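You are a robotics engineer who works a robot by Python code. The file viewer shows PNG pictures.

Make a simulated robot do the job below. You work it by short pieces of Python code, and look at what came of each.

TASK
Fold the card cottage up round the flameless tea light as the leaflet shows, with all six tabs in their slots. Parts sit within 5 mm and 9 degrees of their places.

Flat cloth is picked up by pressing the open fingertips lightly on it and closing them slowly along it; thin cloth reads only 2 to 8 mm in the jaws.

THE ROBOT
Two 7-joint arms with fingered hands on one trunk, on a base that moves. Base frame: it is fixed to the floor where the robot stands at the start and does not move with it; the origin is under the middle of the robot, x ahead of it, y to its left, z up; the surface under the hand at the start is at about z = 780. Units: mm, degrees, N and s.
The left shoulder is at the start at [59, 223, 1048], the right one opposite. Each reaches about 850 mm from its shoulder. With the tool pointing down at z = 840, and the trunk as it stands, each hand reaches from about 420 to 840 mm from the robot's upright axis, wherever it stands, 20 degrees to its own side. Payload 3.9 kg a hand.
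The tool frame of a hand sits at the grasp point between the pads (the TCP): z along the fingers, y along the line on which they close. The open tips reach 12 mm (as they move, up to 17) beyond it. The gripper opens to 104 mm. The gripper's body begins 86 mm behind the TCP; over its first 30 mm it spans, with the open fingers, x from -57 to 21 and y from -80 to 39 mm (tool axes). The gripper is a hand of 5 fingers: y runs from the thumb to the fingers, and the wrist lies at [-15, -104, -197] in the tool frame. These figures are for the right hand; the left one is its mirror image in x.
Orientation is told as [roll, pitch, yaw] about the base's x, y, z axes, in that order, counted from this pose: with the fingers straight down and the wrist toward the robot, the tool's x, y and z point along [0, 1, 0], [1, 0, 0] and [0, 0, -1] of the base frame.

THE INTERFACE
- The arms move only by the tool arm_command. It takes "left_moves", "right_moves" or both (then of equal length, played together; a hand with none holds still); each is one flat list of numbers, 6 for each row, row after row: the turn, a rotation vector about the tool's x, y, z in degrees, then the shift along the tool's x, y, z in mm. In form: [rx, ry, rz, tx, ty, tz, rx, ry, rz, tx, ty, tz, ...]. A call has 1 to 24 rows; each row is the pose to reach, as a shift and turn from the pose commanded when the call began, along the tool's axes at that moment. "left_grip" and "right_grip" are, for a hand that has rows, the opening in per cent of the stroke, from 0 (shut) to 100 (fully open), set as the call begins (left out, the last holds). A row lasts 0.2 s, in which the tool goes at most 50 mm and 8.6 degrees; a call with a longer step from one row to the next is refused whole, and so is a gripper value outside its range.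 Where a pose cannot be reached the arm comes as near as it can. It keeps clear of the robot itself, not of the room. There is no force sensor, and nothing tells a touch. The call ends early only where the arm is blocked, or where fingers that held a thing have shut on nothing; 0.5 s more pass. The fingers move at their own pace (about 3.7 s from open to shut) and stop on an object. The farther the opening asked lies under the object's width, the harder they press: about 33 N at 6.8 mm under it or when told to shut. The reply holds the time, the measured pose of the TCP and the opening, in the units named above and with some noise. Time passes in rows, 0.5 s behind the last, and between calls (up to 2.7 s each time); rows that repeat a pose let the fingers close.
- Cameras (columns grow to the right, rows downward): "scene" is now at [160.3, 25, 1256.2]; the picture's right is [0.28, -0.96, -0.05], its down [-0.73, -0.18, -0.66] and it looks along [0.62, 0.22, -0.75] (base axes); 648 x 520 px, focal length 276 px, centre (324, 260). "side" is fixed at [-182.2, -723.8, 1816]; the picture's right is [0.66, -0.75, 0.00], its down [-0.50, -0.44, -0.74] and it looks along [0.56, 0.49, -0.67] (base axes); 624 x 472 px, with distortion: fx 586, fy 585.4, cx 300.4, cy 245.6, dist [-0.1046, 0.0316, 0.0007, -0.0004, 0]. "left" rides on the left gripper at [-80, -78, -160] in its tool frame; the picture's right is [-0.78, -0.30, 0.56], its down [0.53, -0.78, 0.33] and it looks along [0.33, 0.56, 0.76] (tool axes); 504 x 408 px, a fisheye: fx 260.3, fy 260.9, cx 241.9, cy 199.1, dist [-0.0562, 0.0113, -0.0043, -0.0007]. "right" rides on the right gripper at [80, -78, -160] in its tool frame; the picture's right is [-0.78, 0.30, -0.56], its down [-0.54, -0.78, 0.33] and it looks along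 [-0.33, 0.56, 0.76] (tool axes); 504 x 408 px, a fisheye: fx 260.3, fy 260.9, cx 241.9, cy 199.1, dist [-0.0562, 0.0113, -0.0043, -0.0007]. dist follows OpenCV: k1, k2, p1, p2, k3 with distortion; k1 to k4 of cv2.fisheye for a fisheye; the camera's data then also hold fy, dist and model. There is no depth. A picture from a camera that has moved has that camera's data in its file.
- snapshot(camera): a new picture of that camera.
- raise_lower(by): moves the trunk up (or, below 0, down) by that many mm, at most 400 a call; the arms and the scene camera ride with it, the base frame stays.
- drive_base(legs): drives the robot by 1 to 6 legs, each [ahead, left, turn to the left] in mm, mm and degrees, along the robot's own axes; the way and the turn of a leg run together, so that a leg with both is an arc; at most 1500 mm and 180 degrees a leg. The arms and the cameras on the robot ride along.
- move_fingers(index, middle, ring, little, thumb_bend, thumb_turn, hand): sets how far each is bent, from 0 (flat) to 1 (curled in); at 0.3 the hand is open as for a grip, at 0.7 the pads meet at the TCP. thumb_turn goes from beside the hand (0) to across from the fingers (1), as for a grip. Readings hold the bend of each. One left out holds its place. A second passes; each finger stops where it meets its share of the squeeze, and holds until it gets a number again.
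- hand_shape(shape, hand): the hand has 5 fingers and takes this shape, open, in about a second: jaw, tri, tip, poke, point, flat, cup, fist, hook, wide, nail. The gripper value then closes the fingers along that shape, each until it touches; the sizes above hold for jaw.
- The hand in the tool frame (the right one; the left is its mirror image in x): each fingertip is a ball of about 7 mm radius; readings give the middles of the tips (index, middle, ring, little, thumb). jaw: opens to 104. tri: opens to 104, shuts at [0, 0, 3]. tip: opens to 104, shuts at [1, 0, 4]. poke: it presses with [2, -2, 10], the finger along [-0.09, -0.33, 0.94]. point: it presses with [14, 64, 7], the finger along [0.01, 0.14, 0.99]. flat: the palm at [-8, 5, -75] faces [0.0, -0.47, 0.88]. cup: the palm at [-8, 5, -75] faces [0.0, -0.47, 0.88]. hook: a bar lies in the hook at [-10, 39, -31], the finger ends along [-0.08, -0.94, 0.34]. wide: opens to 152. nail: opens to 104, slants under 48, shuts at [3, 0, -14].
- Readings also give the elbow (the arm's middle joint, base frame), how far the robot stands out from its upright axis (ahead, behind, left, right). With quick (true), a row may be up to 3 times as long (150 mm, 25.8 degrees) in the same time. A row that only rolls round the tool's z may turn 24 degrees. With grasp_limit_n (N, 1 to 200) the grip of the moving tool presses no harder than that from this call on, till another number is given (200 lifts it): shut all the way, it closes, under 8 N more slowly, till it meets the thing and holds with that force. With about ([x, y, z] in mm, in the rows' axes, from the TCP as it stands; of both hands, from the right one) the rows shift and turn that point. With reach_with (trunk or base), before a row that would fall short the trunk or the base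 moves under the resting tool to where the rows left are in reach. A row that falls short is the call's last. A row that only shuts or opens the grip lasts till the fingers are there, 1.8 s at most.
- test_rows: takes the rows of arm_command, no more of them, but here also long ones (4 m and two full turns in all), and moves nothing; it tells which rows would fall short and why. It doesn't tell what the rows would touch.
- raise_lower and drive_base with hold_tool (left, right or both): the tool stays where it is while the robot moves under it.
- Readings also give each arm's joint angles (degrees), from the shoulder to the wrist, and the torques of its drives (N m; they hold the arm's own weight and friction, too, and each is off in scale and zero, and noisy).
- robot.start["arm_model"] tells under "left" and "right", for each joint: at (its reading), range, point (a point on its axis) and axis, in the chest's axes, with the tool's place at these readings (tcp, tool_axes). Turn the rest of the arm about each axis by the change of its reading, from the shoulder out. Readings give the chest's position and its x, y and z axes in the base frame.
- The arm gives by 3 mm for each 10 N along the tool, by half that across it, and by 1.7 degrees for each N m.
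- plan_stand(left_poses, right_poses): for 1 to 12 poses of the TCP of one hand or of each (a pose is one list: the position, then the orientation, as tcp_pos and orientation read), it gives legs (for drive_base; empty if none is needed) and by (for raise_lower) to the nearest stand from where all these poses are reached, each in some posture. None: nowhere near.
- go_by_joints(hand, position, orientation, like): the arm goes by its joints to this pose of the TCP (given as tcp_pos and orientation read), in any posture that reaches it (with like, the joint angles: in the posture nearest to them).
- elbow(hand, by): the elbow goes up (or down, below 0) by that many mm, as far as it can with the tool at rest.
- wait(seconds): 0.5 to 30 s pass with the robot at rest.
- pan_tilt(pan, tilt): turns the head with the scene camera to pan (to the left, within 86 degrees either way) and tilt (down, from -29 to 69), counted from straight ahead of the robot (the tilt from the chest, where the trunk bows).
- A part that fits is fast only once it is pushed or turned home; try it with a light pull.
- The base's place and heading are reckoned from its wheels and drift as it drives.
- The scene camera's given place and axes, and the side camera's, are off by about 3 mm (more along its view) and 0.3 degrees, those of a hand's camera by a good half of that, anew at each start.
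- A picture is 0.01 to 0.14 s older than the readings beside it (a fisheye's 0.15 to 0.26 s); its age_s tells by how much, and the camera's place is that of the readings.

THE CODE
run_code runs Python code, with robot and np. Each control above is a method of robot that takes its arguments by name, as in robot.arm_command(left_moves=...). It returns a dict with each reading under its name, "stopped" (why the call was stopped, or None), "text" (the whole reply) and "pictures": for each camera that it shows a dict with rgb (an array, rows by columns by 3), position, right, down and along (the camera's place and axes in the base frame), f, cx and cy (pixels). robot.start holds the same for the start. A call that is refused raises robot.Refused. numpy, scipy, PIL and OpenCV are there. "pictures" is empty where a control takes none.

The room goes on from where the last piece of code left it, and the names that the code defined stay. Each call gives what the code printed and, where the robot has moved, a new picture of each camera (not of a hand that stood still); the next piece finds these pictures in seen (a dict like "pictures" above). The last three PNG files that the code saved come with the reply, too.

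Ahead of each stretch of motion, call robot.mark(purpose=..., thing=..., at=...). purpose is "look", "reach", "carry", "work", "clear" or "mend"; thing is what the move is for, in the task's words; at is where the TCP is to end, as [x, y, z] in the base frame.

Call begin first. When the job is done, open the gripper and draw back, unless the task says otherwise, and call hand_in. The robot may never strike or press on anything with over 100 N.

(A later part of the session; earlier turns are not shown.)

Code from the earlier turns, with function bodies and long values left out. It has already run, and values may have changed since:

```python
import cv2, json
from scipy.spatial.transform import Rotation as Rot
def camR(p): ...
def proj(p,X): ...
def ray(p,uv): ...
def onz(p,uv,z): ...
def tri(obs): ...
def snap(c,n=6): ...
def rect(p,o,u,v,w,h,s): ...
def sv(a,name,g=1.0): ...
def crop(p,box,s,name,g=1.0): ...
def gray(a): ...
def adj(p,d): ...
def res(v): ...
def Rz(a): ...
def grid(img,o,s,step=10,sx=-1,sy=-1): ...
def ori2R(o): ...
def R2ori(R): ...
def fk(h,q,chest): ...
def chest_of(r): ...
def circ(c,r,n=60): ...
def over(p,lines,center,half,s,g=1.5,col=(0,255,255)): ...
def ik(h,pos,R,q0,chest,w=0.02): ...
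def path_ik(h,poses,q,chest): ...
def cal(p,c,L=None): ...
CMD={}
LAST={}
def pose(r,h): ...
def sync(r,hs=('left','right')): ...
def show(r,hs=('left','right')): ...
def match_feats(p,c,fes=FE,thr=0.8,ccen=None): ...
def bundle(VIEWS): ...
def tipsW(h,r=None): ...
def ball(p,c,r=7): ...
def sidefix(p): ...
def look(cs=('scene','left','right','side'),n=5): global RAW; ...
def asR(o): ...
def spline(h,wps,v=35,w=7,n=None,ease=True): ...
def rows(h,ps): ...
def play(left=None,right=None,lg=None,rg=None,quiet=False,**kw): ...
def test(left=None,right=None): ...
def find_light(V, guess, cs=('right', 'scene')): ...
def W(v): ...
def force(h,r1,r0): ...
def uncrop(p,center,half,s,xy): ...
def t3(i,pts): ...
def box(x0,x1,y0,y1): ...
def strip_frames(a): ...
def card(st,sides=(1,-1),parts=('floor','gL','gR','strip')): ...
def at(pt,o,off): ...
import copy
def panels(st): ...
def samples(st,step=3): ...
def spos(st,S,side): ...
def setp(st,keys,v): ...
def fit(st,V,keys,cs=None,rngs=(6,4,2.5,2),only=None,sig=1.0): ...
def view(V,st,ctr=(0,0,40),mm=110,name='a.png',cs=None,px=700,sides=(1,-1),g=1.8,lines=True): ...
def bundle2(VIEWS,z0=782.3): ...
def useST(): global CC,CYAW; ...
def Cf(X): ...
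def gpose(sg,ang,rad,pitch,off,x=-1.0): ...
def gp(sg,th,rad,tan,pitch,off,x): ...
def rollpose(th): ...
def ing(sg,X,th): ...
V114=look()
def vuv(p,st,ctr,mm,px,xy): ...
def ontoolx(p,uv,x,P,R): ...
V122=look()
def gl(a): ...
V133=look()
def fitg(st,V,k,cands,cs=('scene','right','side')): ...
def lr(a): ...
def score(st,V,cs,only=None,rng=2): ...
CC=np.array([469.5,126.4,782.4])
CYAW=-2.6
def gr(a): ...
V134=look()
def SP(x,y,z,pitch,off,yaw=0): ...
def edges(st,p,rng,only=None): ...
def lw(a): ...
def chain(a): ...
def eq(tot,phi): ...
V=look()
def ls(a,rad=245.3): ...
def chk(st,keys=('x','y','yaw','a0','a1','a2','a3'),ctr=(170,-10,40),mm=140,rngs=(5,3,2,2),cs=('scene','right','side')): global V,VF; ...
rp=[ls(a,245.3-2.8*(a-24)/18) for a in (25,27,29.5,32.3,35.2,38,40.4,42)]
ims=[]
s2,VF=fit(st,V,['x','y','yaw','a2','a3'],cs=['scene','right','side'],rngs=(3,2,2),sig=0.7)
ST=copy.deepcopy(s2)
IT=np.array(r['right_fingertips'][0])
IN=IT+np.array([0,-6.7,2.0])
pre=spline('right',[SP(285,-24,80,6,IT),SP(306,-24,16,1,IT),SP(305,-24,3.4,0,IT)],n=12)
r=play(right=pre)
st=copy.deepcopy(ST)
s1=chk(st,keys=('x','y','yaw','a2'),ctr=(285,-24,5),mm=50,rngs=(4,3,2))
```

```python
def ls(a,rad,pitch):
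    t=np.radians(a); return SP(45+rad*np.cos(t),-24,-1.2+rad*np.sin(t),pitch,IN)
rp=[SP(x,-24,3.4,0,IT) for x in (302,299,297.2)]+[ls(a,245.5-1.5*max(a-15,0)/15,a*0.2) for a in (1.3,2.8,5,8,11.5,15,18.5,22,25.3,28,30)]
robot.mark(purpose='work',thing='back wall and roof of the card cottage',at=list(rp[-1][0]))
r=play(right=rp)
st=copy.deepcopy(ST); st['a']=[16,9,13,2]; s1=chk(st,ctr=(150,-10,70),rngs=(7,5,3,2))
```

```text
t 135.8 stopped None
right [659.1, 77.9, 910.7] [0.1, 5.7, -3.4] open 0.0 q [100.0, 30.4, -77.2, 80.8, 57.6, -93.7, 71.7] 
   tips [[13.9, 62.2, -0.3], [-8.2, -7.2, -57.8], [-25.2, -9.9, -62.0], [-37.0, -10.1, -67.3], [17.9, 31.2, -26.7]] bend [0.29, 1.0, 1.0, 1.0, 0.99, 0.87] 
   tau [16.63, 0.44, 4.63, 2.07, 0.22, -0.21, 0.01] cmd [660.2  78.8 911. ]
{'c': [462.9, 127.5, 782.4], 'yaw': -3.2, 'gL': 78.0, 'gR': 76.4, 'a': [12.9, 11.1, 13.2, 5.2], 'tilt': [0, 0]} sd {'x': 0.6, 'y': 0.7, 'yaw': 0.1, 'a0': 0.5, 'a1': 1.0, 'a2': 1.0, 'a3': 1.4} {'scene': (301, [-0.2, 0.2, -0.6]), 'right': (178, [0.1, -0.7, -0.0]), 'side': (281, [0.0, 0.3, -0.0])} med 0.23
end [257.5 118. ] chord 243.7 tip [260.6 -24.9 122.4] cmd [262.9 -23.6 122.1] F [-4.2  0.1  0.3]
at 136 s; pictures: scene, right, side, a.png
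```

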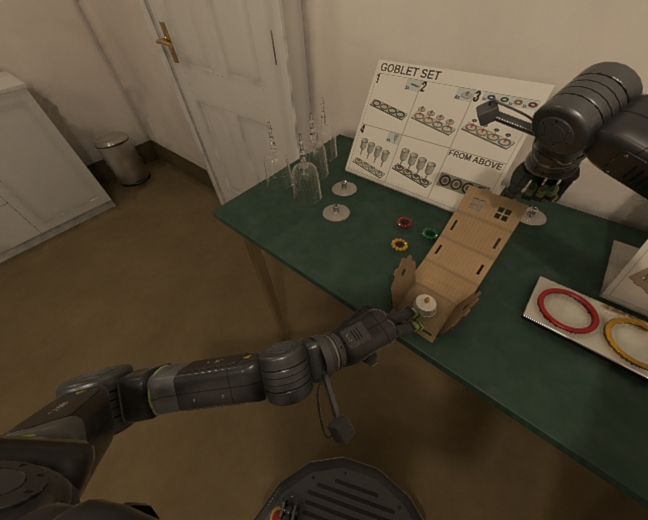

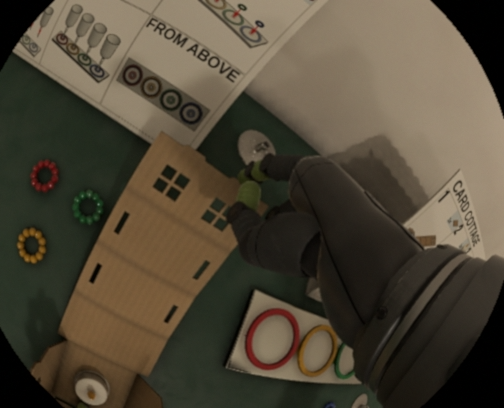

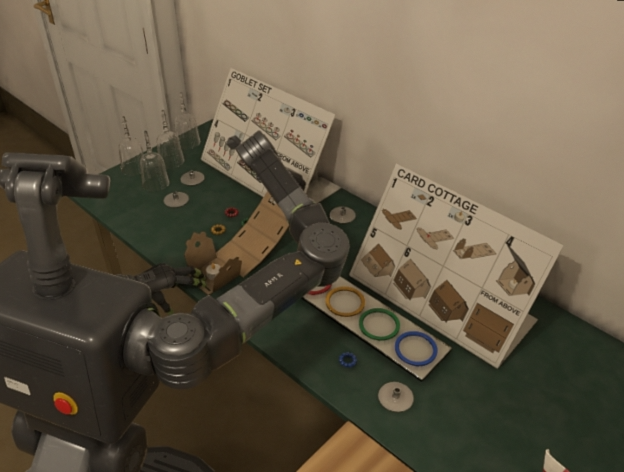

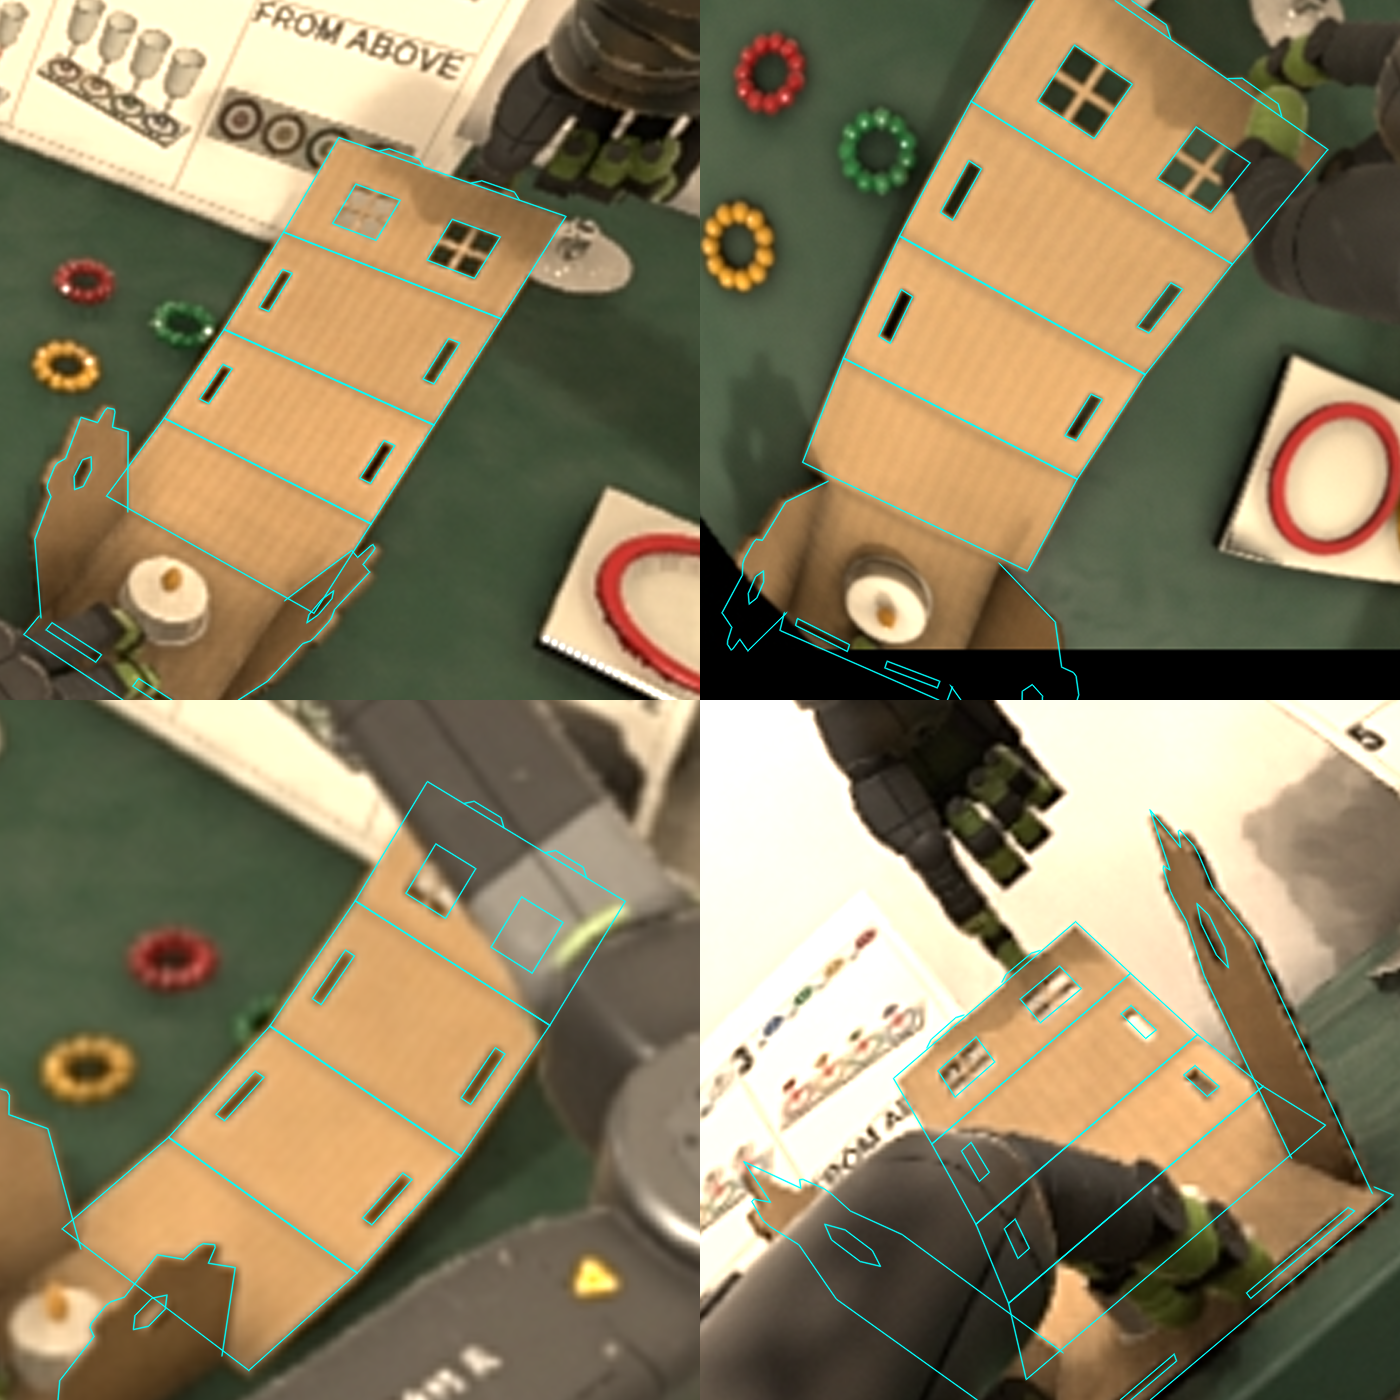

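```python
IN=IT+CMD['right'][1].T@Rz(CYAW)@np.array([-5,0,-4.2])
rp=[ls(a,np.interp(a,[29.3,38,46,54,62],[243.8,239,234,229.5,225]),np.interp(a,[30,42,62],[6,10,5])) for a in (30.3,32.3,35,38.3,41.8,45.4,49,52.5,55.8,58.7,60.8,62)]
robot.mark(purpose='work',thing='back wall and roof of the card cottage',at=list(rp[-1][0]))
test(right=rp); r=play(right=rp)
st=copy.deepcopy(s1); st['a']=[27,25,30,9]; s1=chk(st,ctr=(90,-10,100),rngs=(7,5,3,2))
```

```text
every row is in reach
right fingertips at the last pose, as now bent (base frame): [[615.0, 95.0, 984.0], [550.0, 76.0, 1048.0], [547.0, 60.0, 1052.0], [547.0, 48.0, 1057.0], [587.0, 101.0, 1014.0]]
t 138.8 stopped None
right [552.5, 84.1, 989.4] [0.0, 5.0, -3.2] open 0.0 q [115.5, 31.8, -83.7, 98.9, 72.9, -103.0, 87.9] 
   tips [[13.9, 62.2, -0.3], [-8.2, -7.2, -57.8], [-25.2, -9.9, -62.0], [-37.0, -10.1, -67.3], [17.9, 31.2, -26.7]] bend [0.29, 1.0, 1.0, 1.0, 0.99, 0.87] 
   tau [15.18, 0.54, 4.89, -0.84, -0.42, -0.04, 0.06] cmd [552.7  84.7 989.6]
{'c': [463.0, 127.4, 782.4], 'yaw': -3.0, 'gL': 78.0, 'gR': 76.4, 'a': [17.5, 46.0, 14.9, 8.0], 'tilt': [0, 0]} sd {'x': 0.7, 'y': 0.6, 'yaw': 0.1, 'a0': 0.5, 'a1': 0.9, 'a2': 1.0, 'a3': 1.2} {'scene': (304, [0.1, 0.1, -0.5]), 'right': (289, [-0.1, -0.3, 0.3]), 'side': (249, [0.0, 0.1, -0.0])} med 0.22
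end [147.5 197.3] chord 223.3 tip [153.7 -24.8 201.9] cmd [155.1 -24.1 201.7] F [ 0.8  0.3 -2.1]
at 139 s; pictures: scene, right, side, a.png
```

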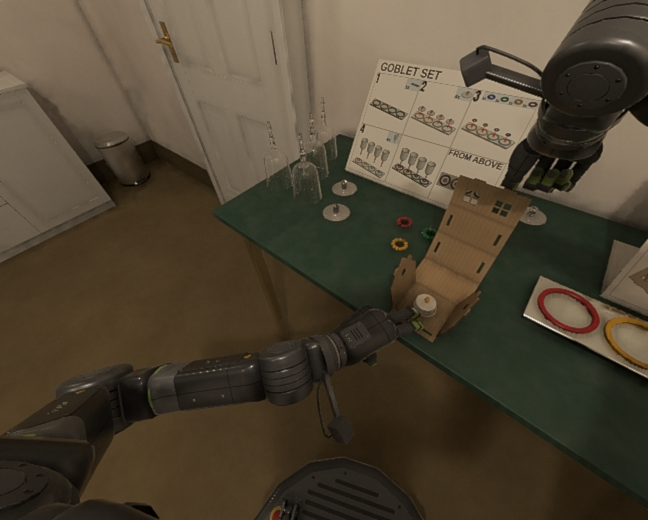

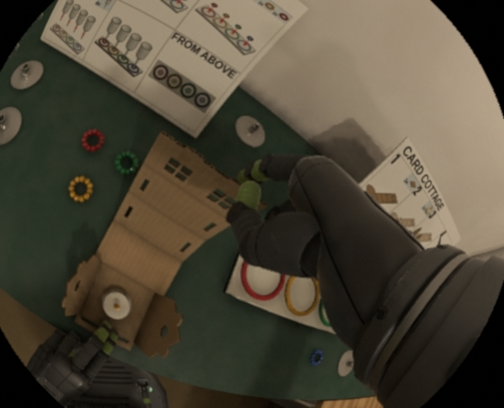

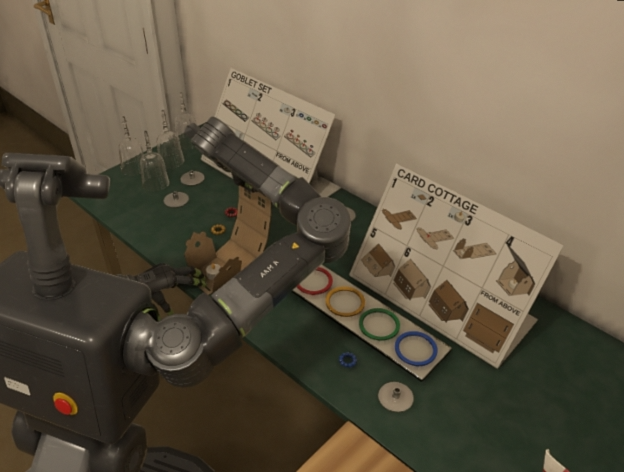

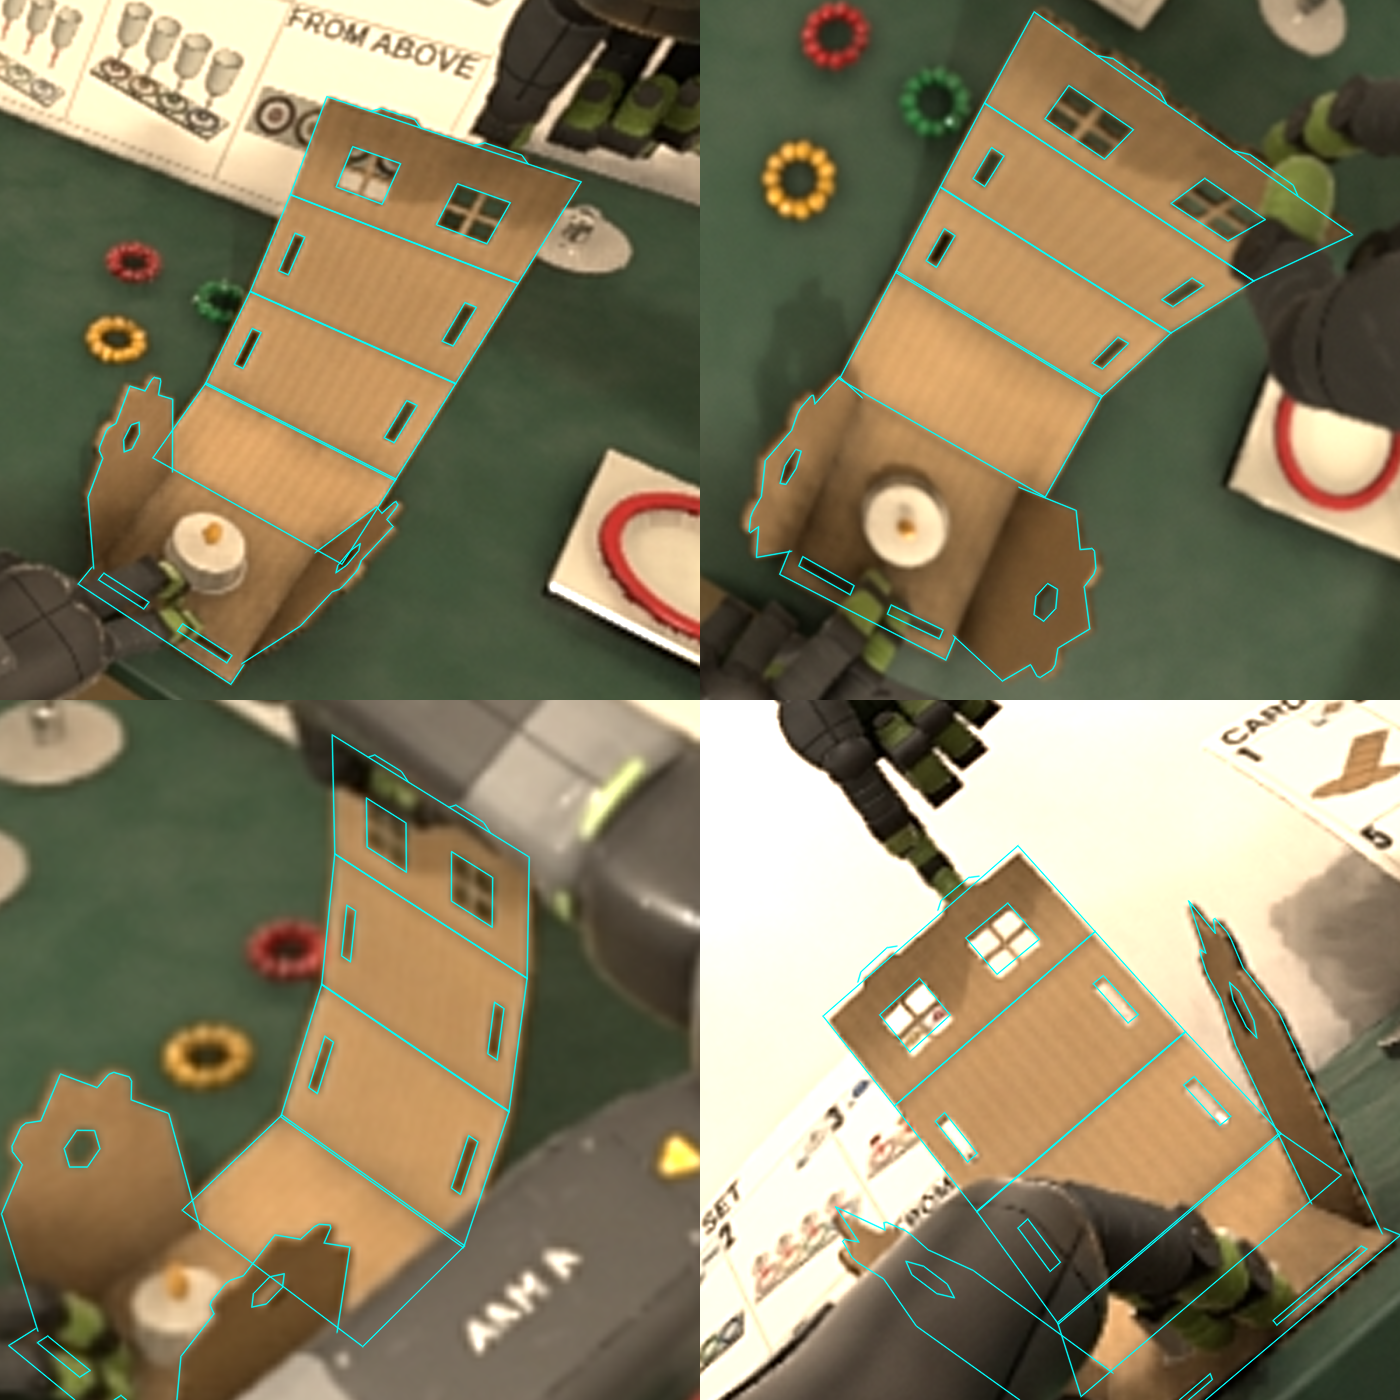

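```python
def canR(beta=10,psi=0,rho=0):
    z=np.array([1.,0,0]); y=np.array([0,1.,0]); R=np.c_[np.cross(y,z),y,z]
    return Rz(CYAW+psi)@Rot.from_euler('y',beta,degrees=True).as_matrix()@Rot.from_euler('x',rho,degrees=True).as_matrix()@R
ch0=chest_of(LAST)
for sh in [(0,0),(-60,-25),(-60,-70)]:
    ch=(ch0[0]+[sh[0],sh[1],0],ch0[1]); print(sh)
    path_ik('left',[('up',W([-110,10,50]),canR(15,-10,45)),('can',W([-33,0,52]),canR(10,-6))],np.array(LAST['left_joint angles']),ch)
    path_ik('right',[('behind',*at(W([105,-20,45]),[0,-45,92],IT)),('push',*at(W([42,0,78]),[0,-35,110],IT))],np.array(LAST['right_joint angles']),ch)
print(canR(15,-10,45).round(2),CMD['left'][1].round(2))
test(left=spline('left',[(W([-110,10,50]),canR(15,-10,45)),(W([-33,0,52]),canR(10,-6))]))
def ls2(a,rad,pitch,yaw):
    t=np.radians(a); return at(W([45+rad*np.cos(t)+5,-24,-1.2+rad*np.sin(t)+5]),[0,pitch,CYAW+yaw],IT)
for yw in (0,25):
    path_ik('right',[(str(a),*ls2(a,222,np.interp(a,[62,135],[5,5]),np.interp(a,[80,135],[0,yw]))) for a in (90,110,120,135)],np.array(LAST['right_joint angles']),ch0)
    test(right=[ls2(a,222,5,np.interp(a,[80,135],[0,yw])) for a in range(65,136,5)])
```

```text
(0, 0)
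left up [-30. -17. -25. 129. -43.   7.  59.] err 0.0/0.0 elbow [-163.   63.  795.]
left can [-12. -22. -40. 118. -79. -39. 127.] err 0.0/0.1 elbow [-71.  66. 764.]
right behind [  97.   52. -124.   81.   31.   47.   47.] err 0.0/0.0 elbow [ 432. -331. 1025.]
right push [ 112.   44. -134.   83.   17.   53.   62.] err 0.0/0.0 elbow [ 447. -293. 1086.]
(-60, -25)
left up [-15. -15. -22. 122. -41.  -1.  63.] err 0.0/0.0 elbow [-162.   74.  753.]
left can [  2. -22. -34. 110. -70. -43. 125.] err 0.0/0.1 elbow [-65.  70. 748.]
right behind [  98.   39. -132.   61.   39.   57.   51.] err 0.0/0.1 elbow [ 397. -289. 1025.]
right push [ 110.   32. -140.   62.   27.   65.   61.] err 0.0/0.0 elbow [ 404. -250. 1080.]
(-60, -70)
left up [-10.  -7. -19. 124. -34.  -5.  65.] err 0.0/0.0 elbow [-159.   79.  736.]
left can [  2. -22. -27. 114. -60. -38. 115.] err 0.0/0.0 elbow [-63.  28. 747.]
right behind [  96.   35. -127.   58.   37.   53.   52.] err 0.0/0.0 elbow [ 402. -308. 1014.]
right push [ 107.   27. -136.   57.   26.   63.   65.] err 0.0/0.0 elbow [ 407. -265. 1069.]
[[-0.02  0.34  0.94]
 [ 0.73  0.65 -0.22]
 [-0.68  0.68 -0.26]] [[ 0.37  0.76  0.53]
 [ 0.93 -0.31 -0.21]
 [ 0.    0.57 -0.82]]
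every row is in reach
left fingertips at the last pose, as now bent (base frame): [[443.0, 182.0, 842.0], [441.0, 187.0, 825.0], [371.0, 131.0, 820.0], [362.0, 132.0, 810.0], [422.0, 69.0, 835.0]]
right 90 [ 120.   28.  -79.  112.   83. -112.  105.] err 0.0/0.0 elbow [ 450. -201. 1153.]
right 110 [ 122.   22.  -79.  121.   91. -114.  122.] err 0.0/0.0 elbow [ 444. -170. 1169.]
right 120 [ 122.   18.  -79.  125.   94. -114.  131.] err 0.0/0.0 elbow [ 441. -147. 1172.]
right 135 [ 121.   11.  -81.  131.   96. -112.  144.] err 0.0/0.0 elbow [ 435. -106. 1167.]
every row is in reach
right fingertips at the last pose, as now bent (base frame): [[353.0, 110.0, 943.0], [288.0, 90.0, 1007.0], [285.0, 75.0, 1011.0], [284.0, 63.0, 1016.0], [325.0, 115.0, 973.0]]
right 90 [ 120.   30.  -79.  114.   83. -110.  100.] err 0.0/0.0 elbow [ 450. -213. 1150.]
right 110 [ 120.   28.  -75.  126.   88. -110.  107.] err 0.0/0.0 elbow [ 449. -205. 1154.]
right 120 [ 119.   27.  -75.  132.   89. -108.  111.] err 0.0/0.0 elbow [ 450. -195. 1152.]
right 135 [ 117.   23.  -76.  140.   88. -106.  116.] err 0.0/0.0 elbow [ 454. -173. 1142.]
every row is in reach
right fingertips at the last pose, as now bent (base frame): [[353.0, 109.0, 943.0], [303.0, 64.0, 1007.0], [306.0, 48.0, 1011.0], [311.0, 37.0, 1016.0], [325.0, 102.0, 973.0]]
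at 139 s; pictures: scene, side
```

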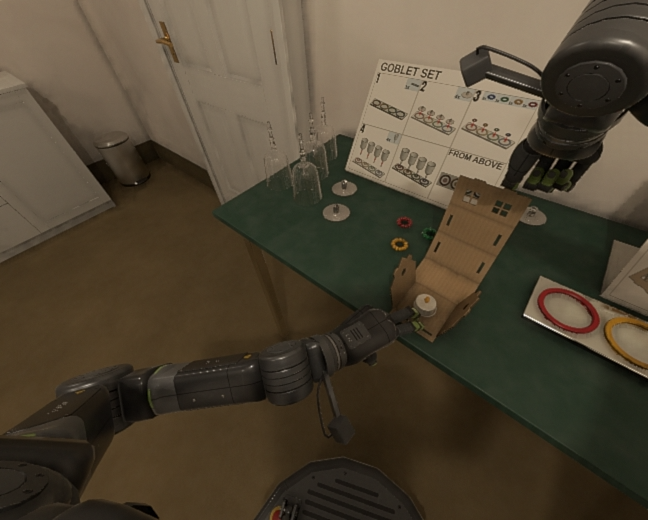

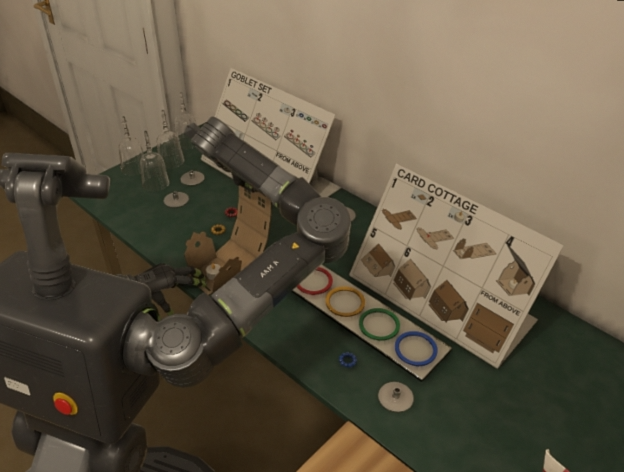

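```python
ST=s1; useST()
print(ST, CC, CYAW)
```

```text
{'c': array([463.0130857 , 127.41234035, 782.4       ]), 'yaw': np.float64(-3.043974461399983), 'gL': np.float64(78.00830178778615), 'gR': np.float64(76.43970162937025), 'a': [np.float64(17.481344743811608), np.float64(45.97377903973434), np.float64(14.870550847562287), np.float64(8.009929560272345)], 'tilt': [0, 0]} [463.0130857  127.41234035 782.4       ] -3.043974461399983
at 139 s; pictures: none, as the robot has not moved
```

```python
V=look()
view(V,s1,(70,0,70),190,px=700,name='a.png',lines=False)
ims=[cv2.resize(V[c]['rgb'],(780,620)) for c in V]
sv(np.vstack([np.hstack(ims[:2]),np.hstack(ims[2:])]),'b.png')
print(list(V))
for h in ('left','right'): print(h,LAST[h+'_tcp_pos'],LAST[h+'_orientation'],LAST[h+'_joint angles'],LAST[h+'_fingertips'],LAST[h+'_bend'])
```

```text
['scene', 'left', 'right', 'side']
left [379.8, 142.7, 759.1] [0.0, -36.4, -22.3] [32.0, 39.6, -61.3, 130.9, -4.3, -39.4, 44.3] [[-8.9, 54.0, 3.7], [9.4, 58.5, 4.3], [25.1, -6.7, -54.7], [36.2, -8.3, -61.9], [0.6, -60.0, 2.0]] [0.34, 0.3, 0.95, 0.96, 0.3, 0.97]
right [552.5, 84.1, 989.4] [0.0, 5.0, -3.2] [115.5, 31.8, -83.7, 98.9, 72.9, -103.0, 87.9] [[13.9, 62.2, -0.3], [-8.2, -7.2, -57.8], [-25.2, -9.9, -62.0], [-37.0, -10.1, -67.3], [17.9, 31.2, -26.7]] [0.29, 1.0, 1.0, 1.0, 0.99, 0.87]
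at 139 s; pictures: a.png, b.png
```

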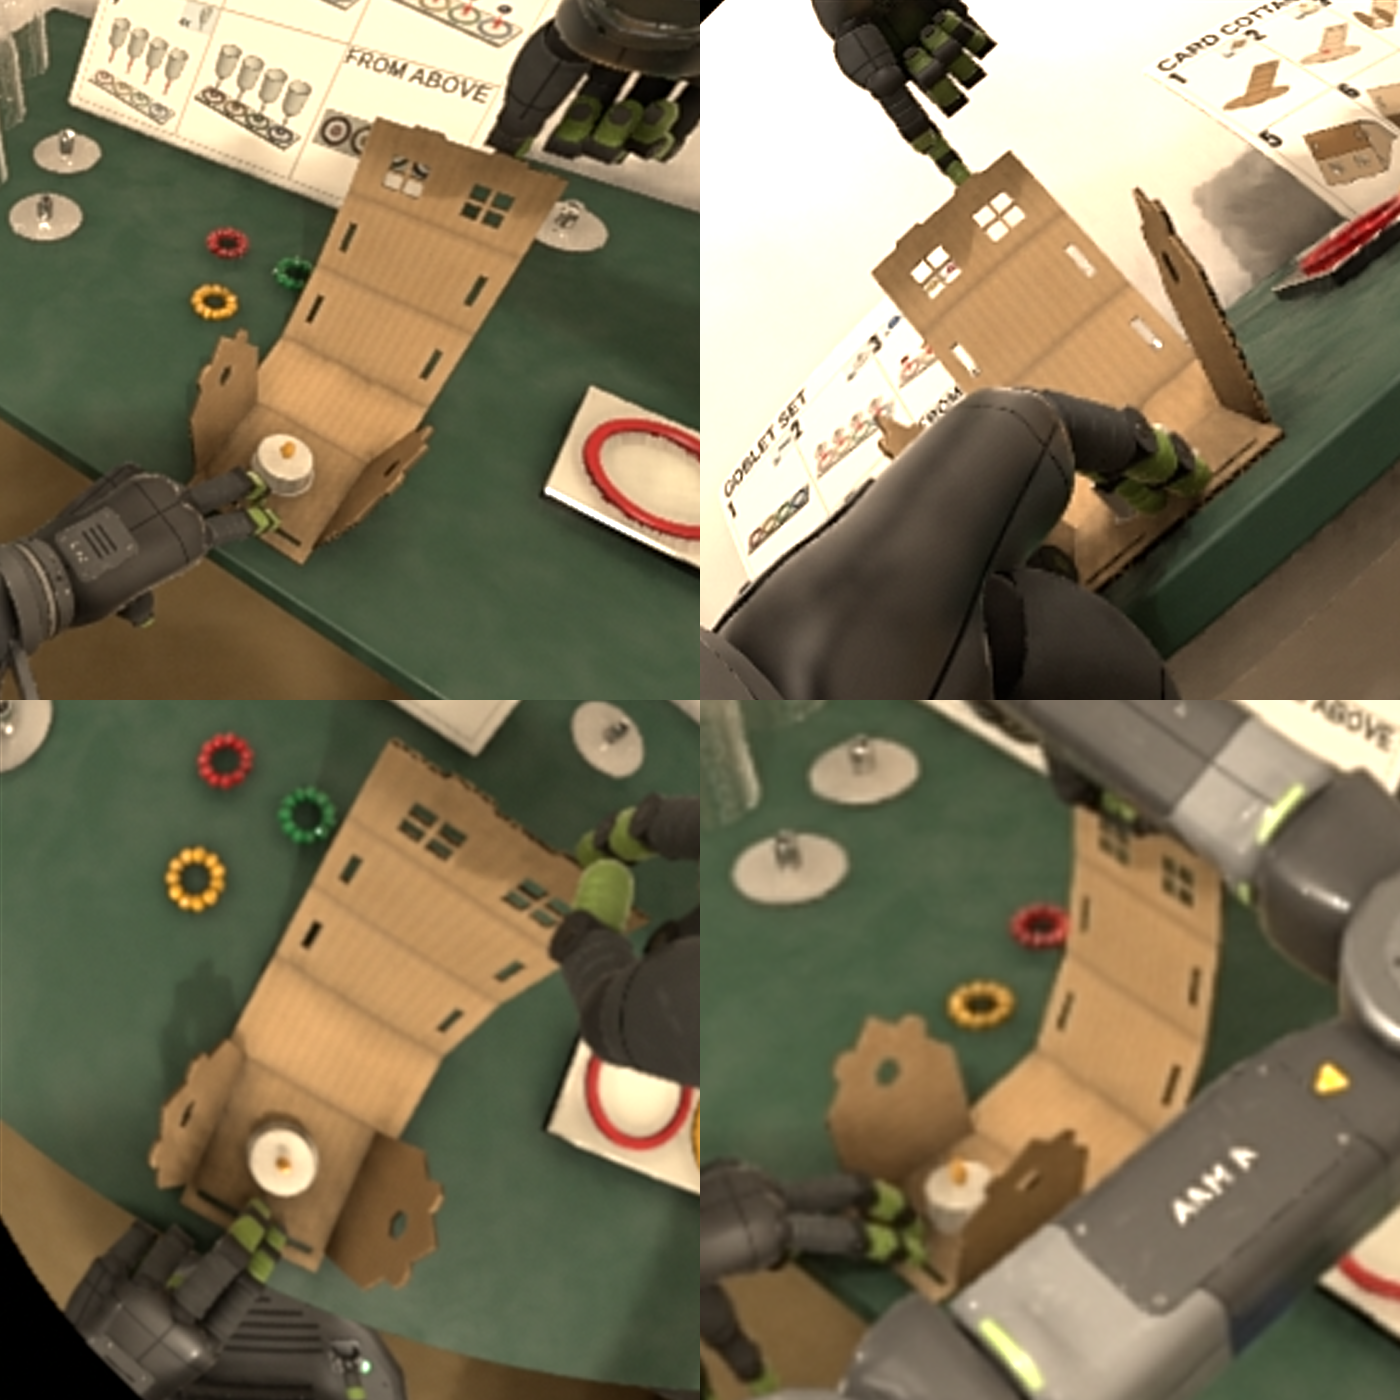

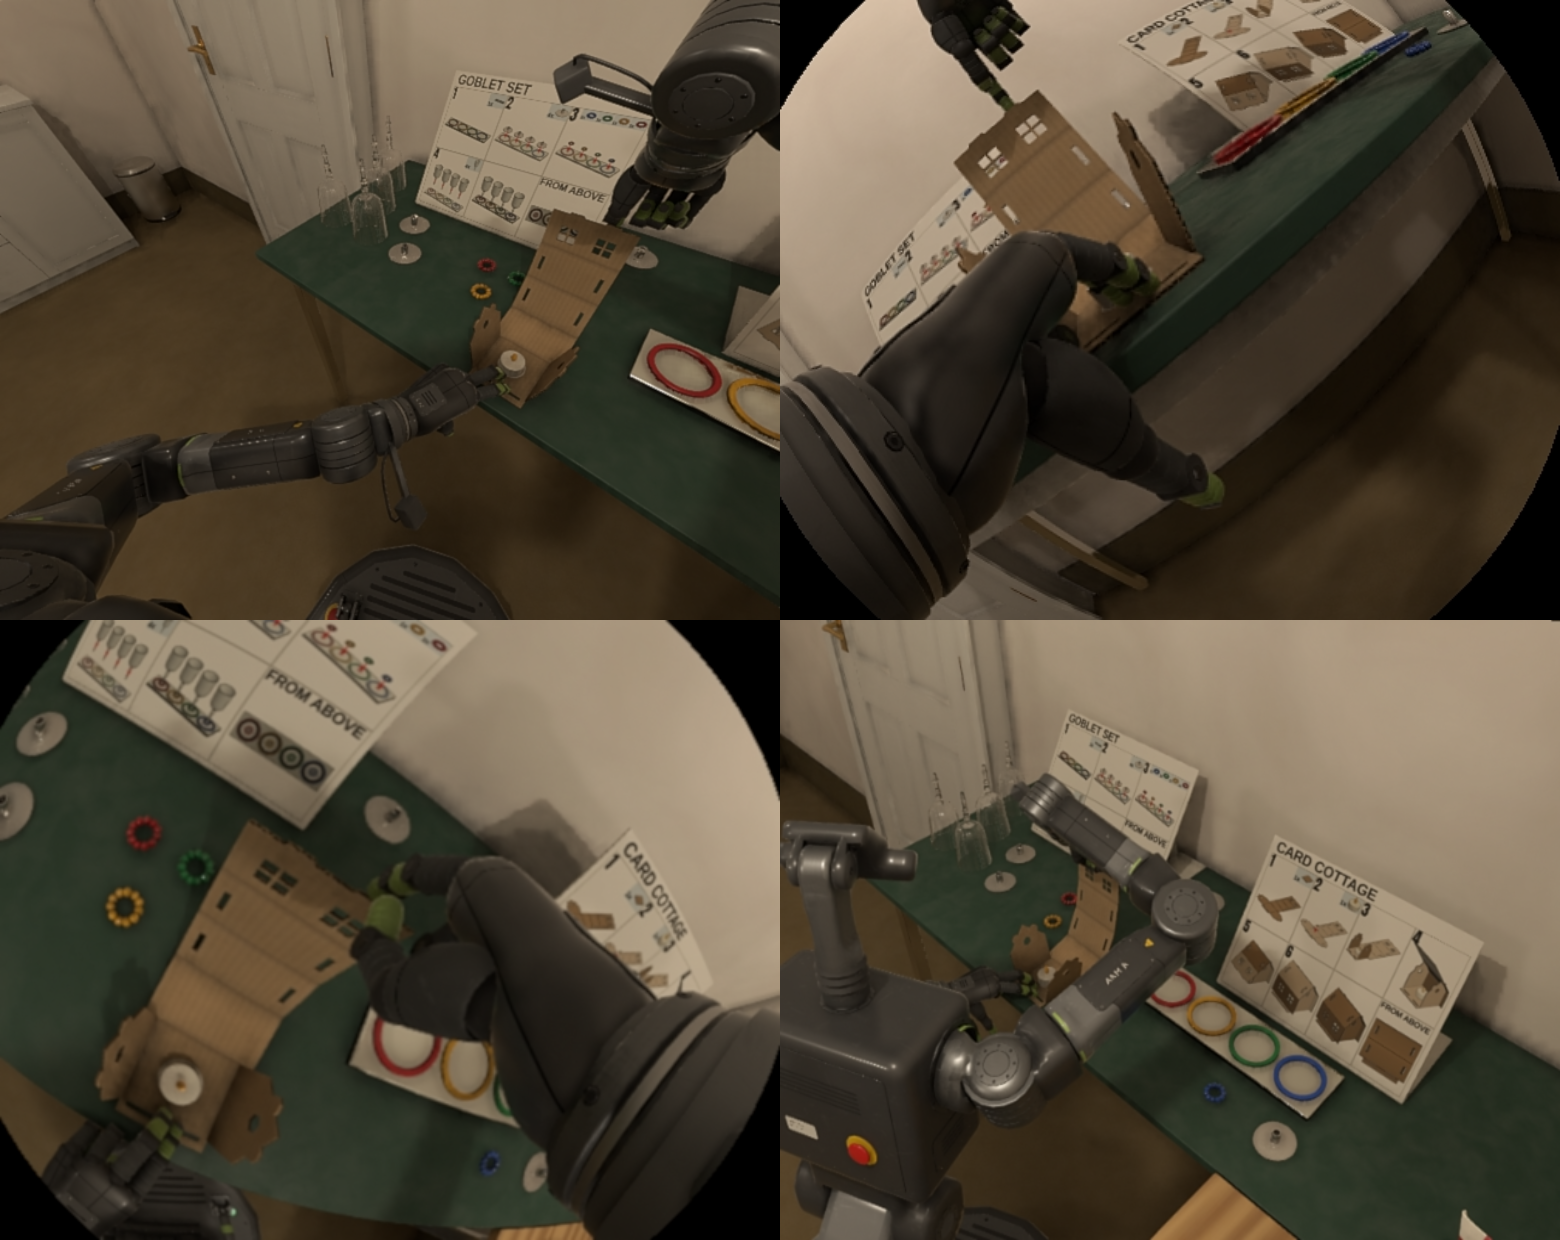

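```python
tipc=Cf(CMD['right'][0]+CMD['right'][1]@IT); print('cmd tip',tipc.round(1))
e=np.array([tipc[0]-5-45,tipc[2]-5+1.2]); print(np.linalg.norm(e),np.degrees(np.arctan2(e[1],e[0])))
a_0=np.degrees(np.arctan2(e[1],e[0])); rad0=np.linalg.norm(e)
path=[ls2(a,rad,5,0) for a,rad in zip(np.linspace(a_0,96,12)[1:],np.linspace(rad0,221,12)[1:])]
robot.mark(purpose='work',thing='card cottage: back wall',at=path[-1][0].round().tolist())
r=play(right=path)
s2=dict(s1); s2['a']=[51,48,15,8]
s2=chk(s2,ctr=(20,0,100),mm=170,rngs=(7,5,3,2))
```

```text
cmd tip [155.1 -24.1 201.7]
224.11814741269006 62.03555359118046
t 141.5 stopped None
right [425.6, 91.3, 1012.1] [0.0, 5.0, -3.2] open 96.0 q [132.6, 27.3, -92.1, 115.3, 92.0, -101.5, 110.1] 
   tips [[14.1, 62.9, -0.7], [-8.2, -7.2, -57.8], [-25.2, -9.9, -62.0], [-37.0, -10.1, -67.3], [17.9, 31.2, -26.7]] bend [0.29, 1.0, 1.0, 1.0, 0.99, 0.87] 
   tau [11.58, 0.14, 3.75, -1.92, -0.56, -0.23, 0.13] cmd [ 424.7   91.5 1011.4]
{'c': [462.5, 127.8, 782.4], 'yaw': -3.3, 'gL': 78.0, 'gR': 76.4, 'a': [2.8, 24.4, 111.2, -24.2], 'tilt': [0, 0]} sd {'x': 0.7, 'y': 0.7, 'yaw': 0.1, 'a0': 1.0, 'a1': 5.3, 'a2': 5.3, 'a3': 2.8} {'scene': (258, [0.1, 0.3, -1.2]), 'right': (216, [0.0, -0.3, 0.0]), 'side': (103, [-0.1, 0.0, -0.1])} med 0.25
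end [ 88.8 129. ] chord 137.4 tip [ 28.  -24.3 224.9] cmd [ 27.6 -24.2 223.6] F [ 4.3  0.8 -7.4]
at 141 s; pictures: scene, right, side, a.png
```

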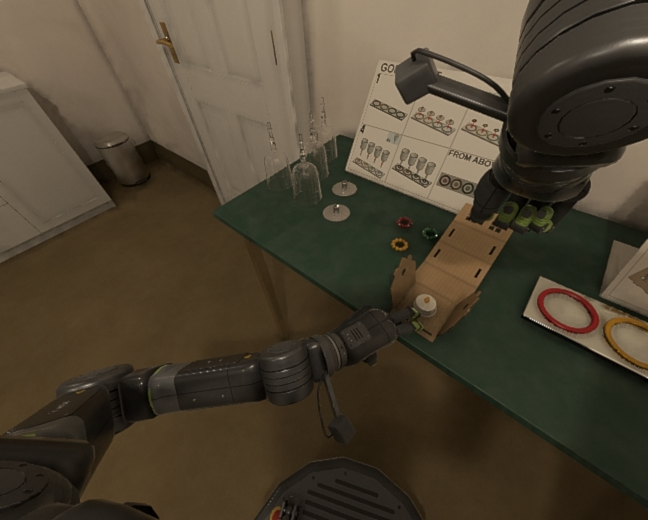

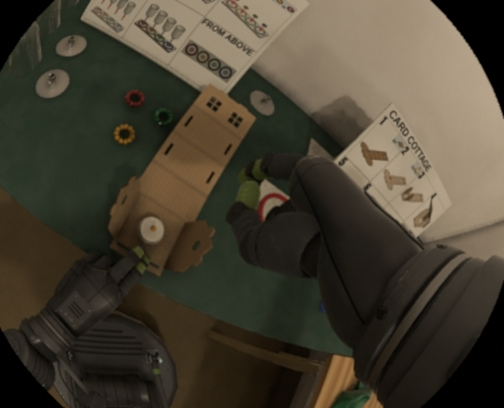

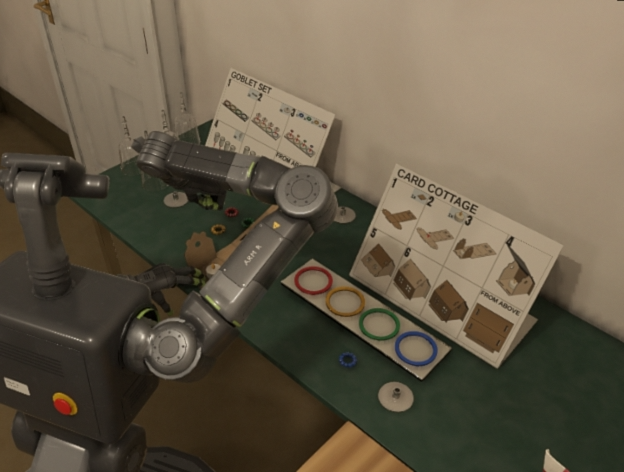

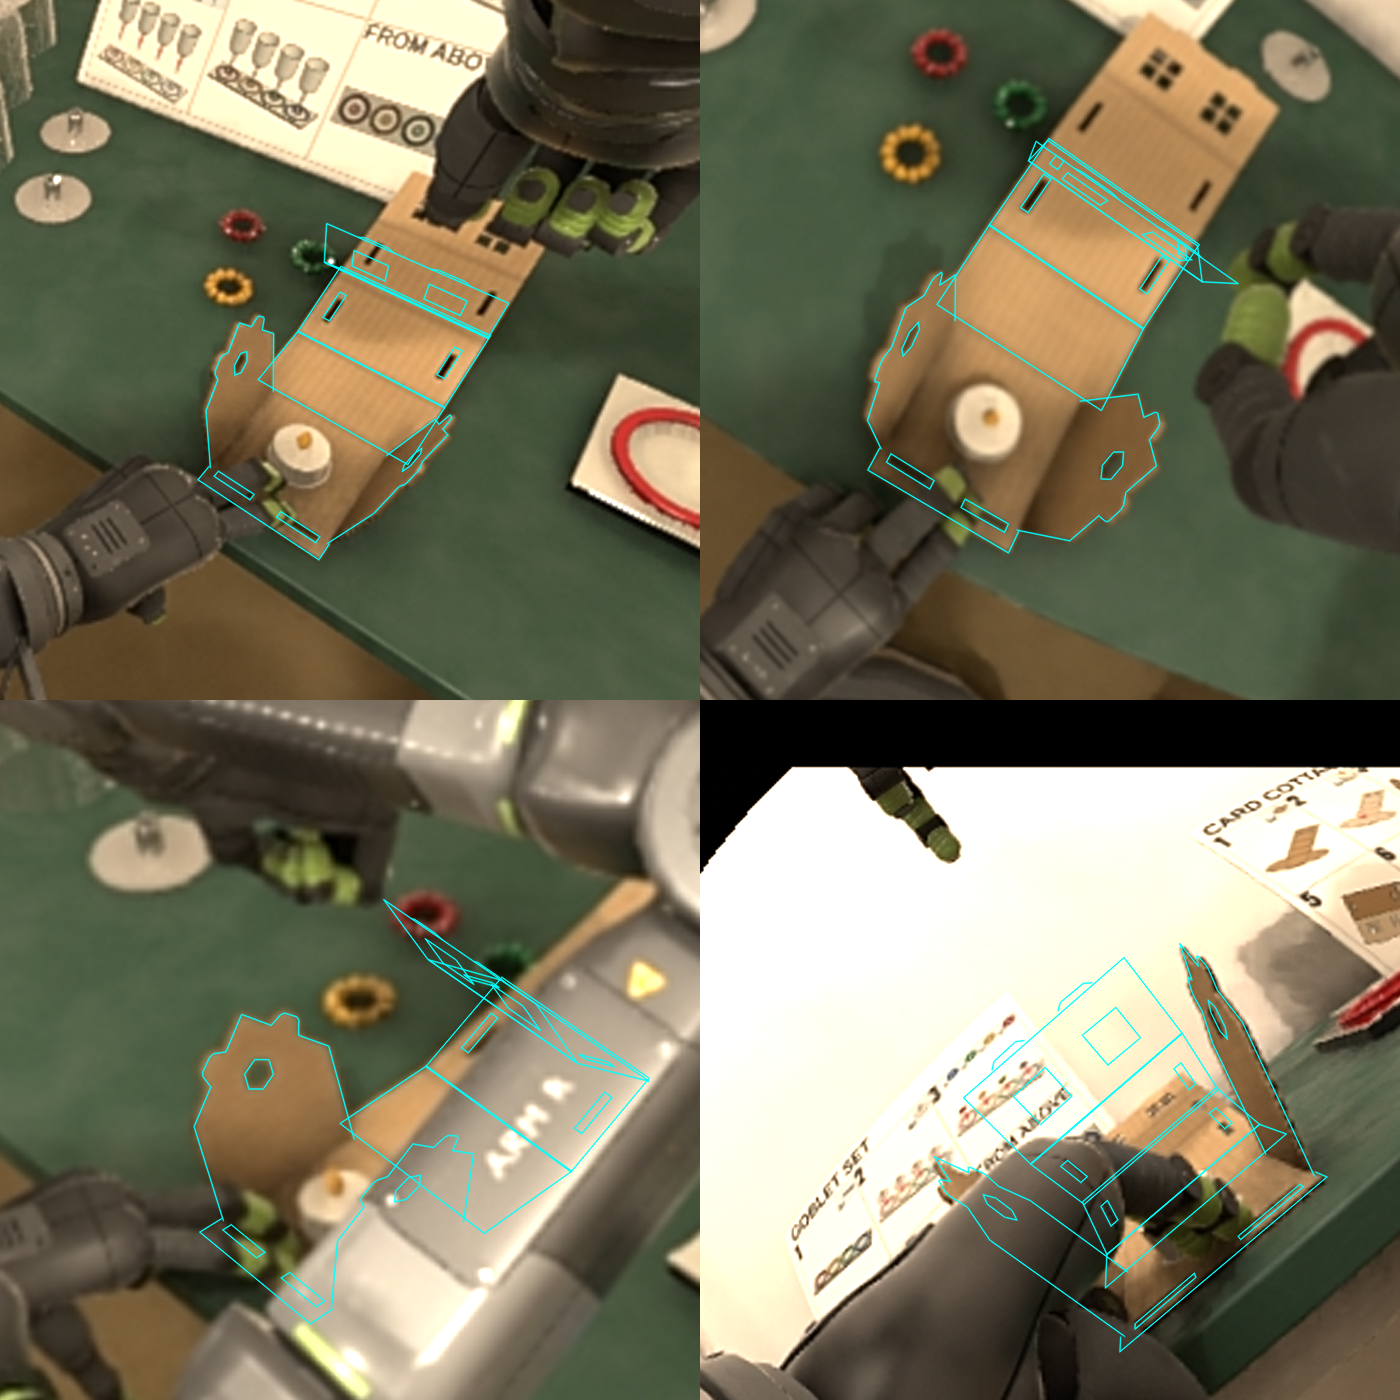

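```python
s2=dict(s1); s2['a']=[3,24,0,0]
V=look(); s2,VF=fit(s2,V,['x','y','yaw','a0','a1','a2','a3','gL','gR'],cs=['scene','right','side'],rngs=(7,5,3,2,2),sig=0.7)
VF['left']=V['left']
view(VF,s2,(110,0,40),190)
print(chain(s2['a']).round(1))
for h in ('left','right'):
    print(h,[j['range'] for j in robot.start['arm_model'][h]['joints']] if 'joints' in robot.start['arm_model'][h] else robot.start['arm_model'][h])
print({k:v for k,v in LAST.items() if k not in('text',)})
```

```text
{'c': [462.7, 127.7, 782.4], 'yaw': -3.2, 'gL': 77.9, 'gR': 76.4, 'a': [3.1, 12.5, 1.5, -1.6], 'tilt': [0, 0]} sd {'x': 0.7, 'y': 0.7, 'yaw': 0.1, 'a0': 0.8, 'a1': 1.6, 'a2': 2.0, 'a3': 2.0, 'gL': 0.2, 'gR': 0.2} {'scene': (300, [-0.2, 0.3, -0.8]), 'right': (332, [0.3, -0.3, -0.0]), 'side': (127, [-0.1, 0.0, -0.1])} med 0.2
[[ 45.   -1.2]
 [104.9   2.1]
 [166.2  19.2]
 [227.   38. ]
 [286.1  54.3]]
left {'at': [80.79, 56.71, -25.14, 120.48, 71.75, -114.38, 43.33], 'range': [[-66.0, 170.0], [-23.0, 147.0], [-147.0, 147.0], [2.0, 144.0], [-164.0, 164.0], [-115.0, 115.0], [-172.0, 172.0]], 'point': [[37.7, 152.7, 0.5], [37.6, 222.2, 0.5], [90.9, 304.4, -7.9], [225.0, 491.4, -10.9], [254.0, 443.0, 70.2], [284.9, 314.3, 227.6], [325.1, 314.4, 190.0]], 'axis': [[0.0001, -1.0, -0.0008], [0.158, -0.0007, 0.9874], [-0.5418, -0.8361, 0.0861], [0.6802, -0.4963, -0.5395], [-0.1507, 0.6255, -0.7655], [-0.4683, -0.7271, -0.502], [-0.7308, -0.0006, 0.6826]], 'slides': [False, False, False, False, False, False, False], 'tcp': [421.9, 299.5, 51.3], 'tool_axes': [[-0.0001, 1.0, 0.0007], [0.985, 0.0, 0.1728], [0.1728, 0.0007, -0.985]]}
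right {'at': [100.57, 31.97, -61.44, 94.53, -119.79, 98.62, -127.48], 'range': [[-66.0, 170.0], [-23.0, 147.0], [-147.0, 147.0], [2.0, 144.0], [-164.0, 164.0], [-115.0, 115.0], [-172.0, 172.0]], 'point': [[37.7, -154.4, 0.2], [37.7, -223.9, 0.2], [119.6, -275.9, 15.6], [318.2, -382.4, 62.7], [364.5, -315.9, 119.3], [426.4, -154.7, 230.8], [466.6, -154.6, 193.3]], 'axis': [[0.0001, -1.0, -0.0008], [0.1855, 0.0008, -0.9826], [0.8337, -0.5295, 0.157], [-0.4117, -0.4063, 0.8157], [0.3012, 0.7842, 0.5426], [-0.5419, 0.6089, -0.5793], [0.7307, 0.0007, -0.6827]], 'slides': [False, False, False, False, False, False, False], 'tcp': [563.4, -139.5, 54.6], 'tool_axes': [[-0.0001, 1.0, 0.0009], [0.985, 0.0, 0.1726], [0.1726, 0.0009, -0.985]]}
{'stopped': None, 'time': 141.5, 'left_tcp_pos': [379.8, 142.8, 758.9], 'left_orientation': [0.1, -36.3, -22.3], 'left_opening': 101.1, 'left_shape': 'tri', 'left_bend': [0.34, 0.3, 0.95, 0.96, 0.3, 0.97], 'left_fingertips': [[-7.9, 55.2, 4.3], [9.4, 58.5, 4.3], [25.1, -6.7, -54.7], [36.2, -8.3, -61.9], [0.6, -60.0, 2.0]], 'left_joint angles': [32.0, 39.6, -61.4, 130.7, -4.3, -39.4, 44.3], 'left_joint torques': [3.74, 5.16, 1.79, 1.88, 0.15, -1.01, -0.2], 'left_elbow': [-4.1, 449.1, 804.9], 'right_tcp_pos': [425.6, 91.3, 1012.1], 'right_orientation': [0.0, 5.0, -3.2], 'right_opening': 96.0, 'right_shape': 'point', 'right_bend': [0.29, 1.0, 1.0, 1.0, 0.99, 0.87], 'right_fingertips': [[14.1, 62.9, -0.7], [-8.2, -7.2, -57.8], [-25.2, -9.9, -62.0], [-37.0, -10.1, -67.3], [17.9, 31.2, -26.7]], 'right_joint angles': [132.6, 27.3, -92.1, 115.3, 92.0, -101.5, 110.1], 'right_joint torques': [11.58, 0.14, 3.75, -1.92, -0.56, -0.23, 0.13], 'right_elbow': [424.6, -209.7, 1208.8], 'trunk travel left (down, up)': [-173.0, 218.0], 'robot x, y, heading': [-1.3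, 2.4, 22.6], 'stands out': [501.0, 425.0, 493.0, 415.0], 'chest position': [19.0, 8.0, 1055.1], 'chest axes': [[0.9098, 0.3783, -0.1706], [-0.384, 0.9233, -0.0003], [0.1574, 0.0658, 0.9853]], 'head pan, tilt': [16.3, 39.2], "right joints allow a turn about the tool's z of": [110.0, -240.0], "left joints allow a turn about the tool's z of": [180.0, -80.0]}
at 141 s; pictures: a.png
```

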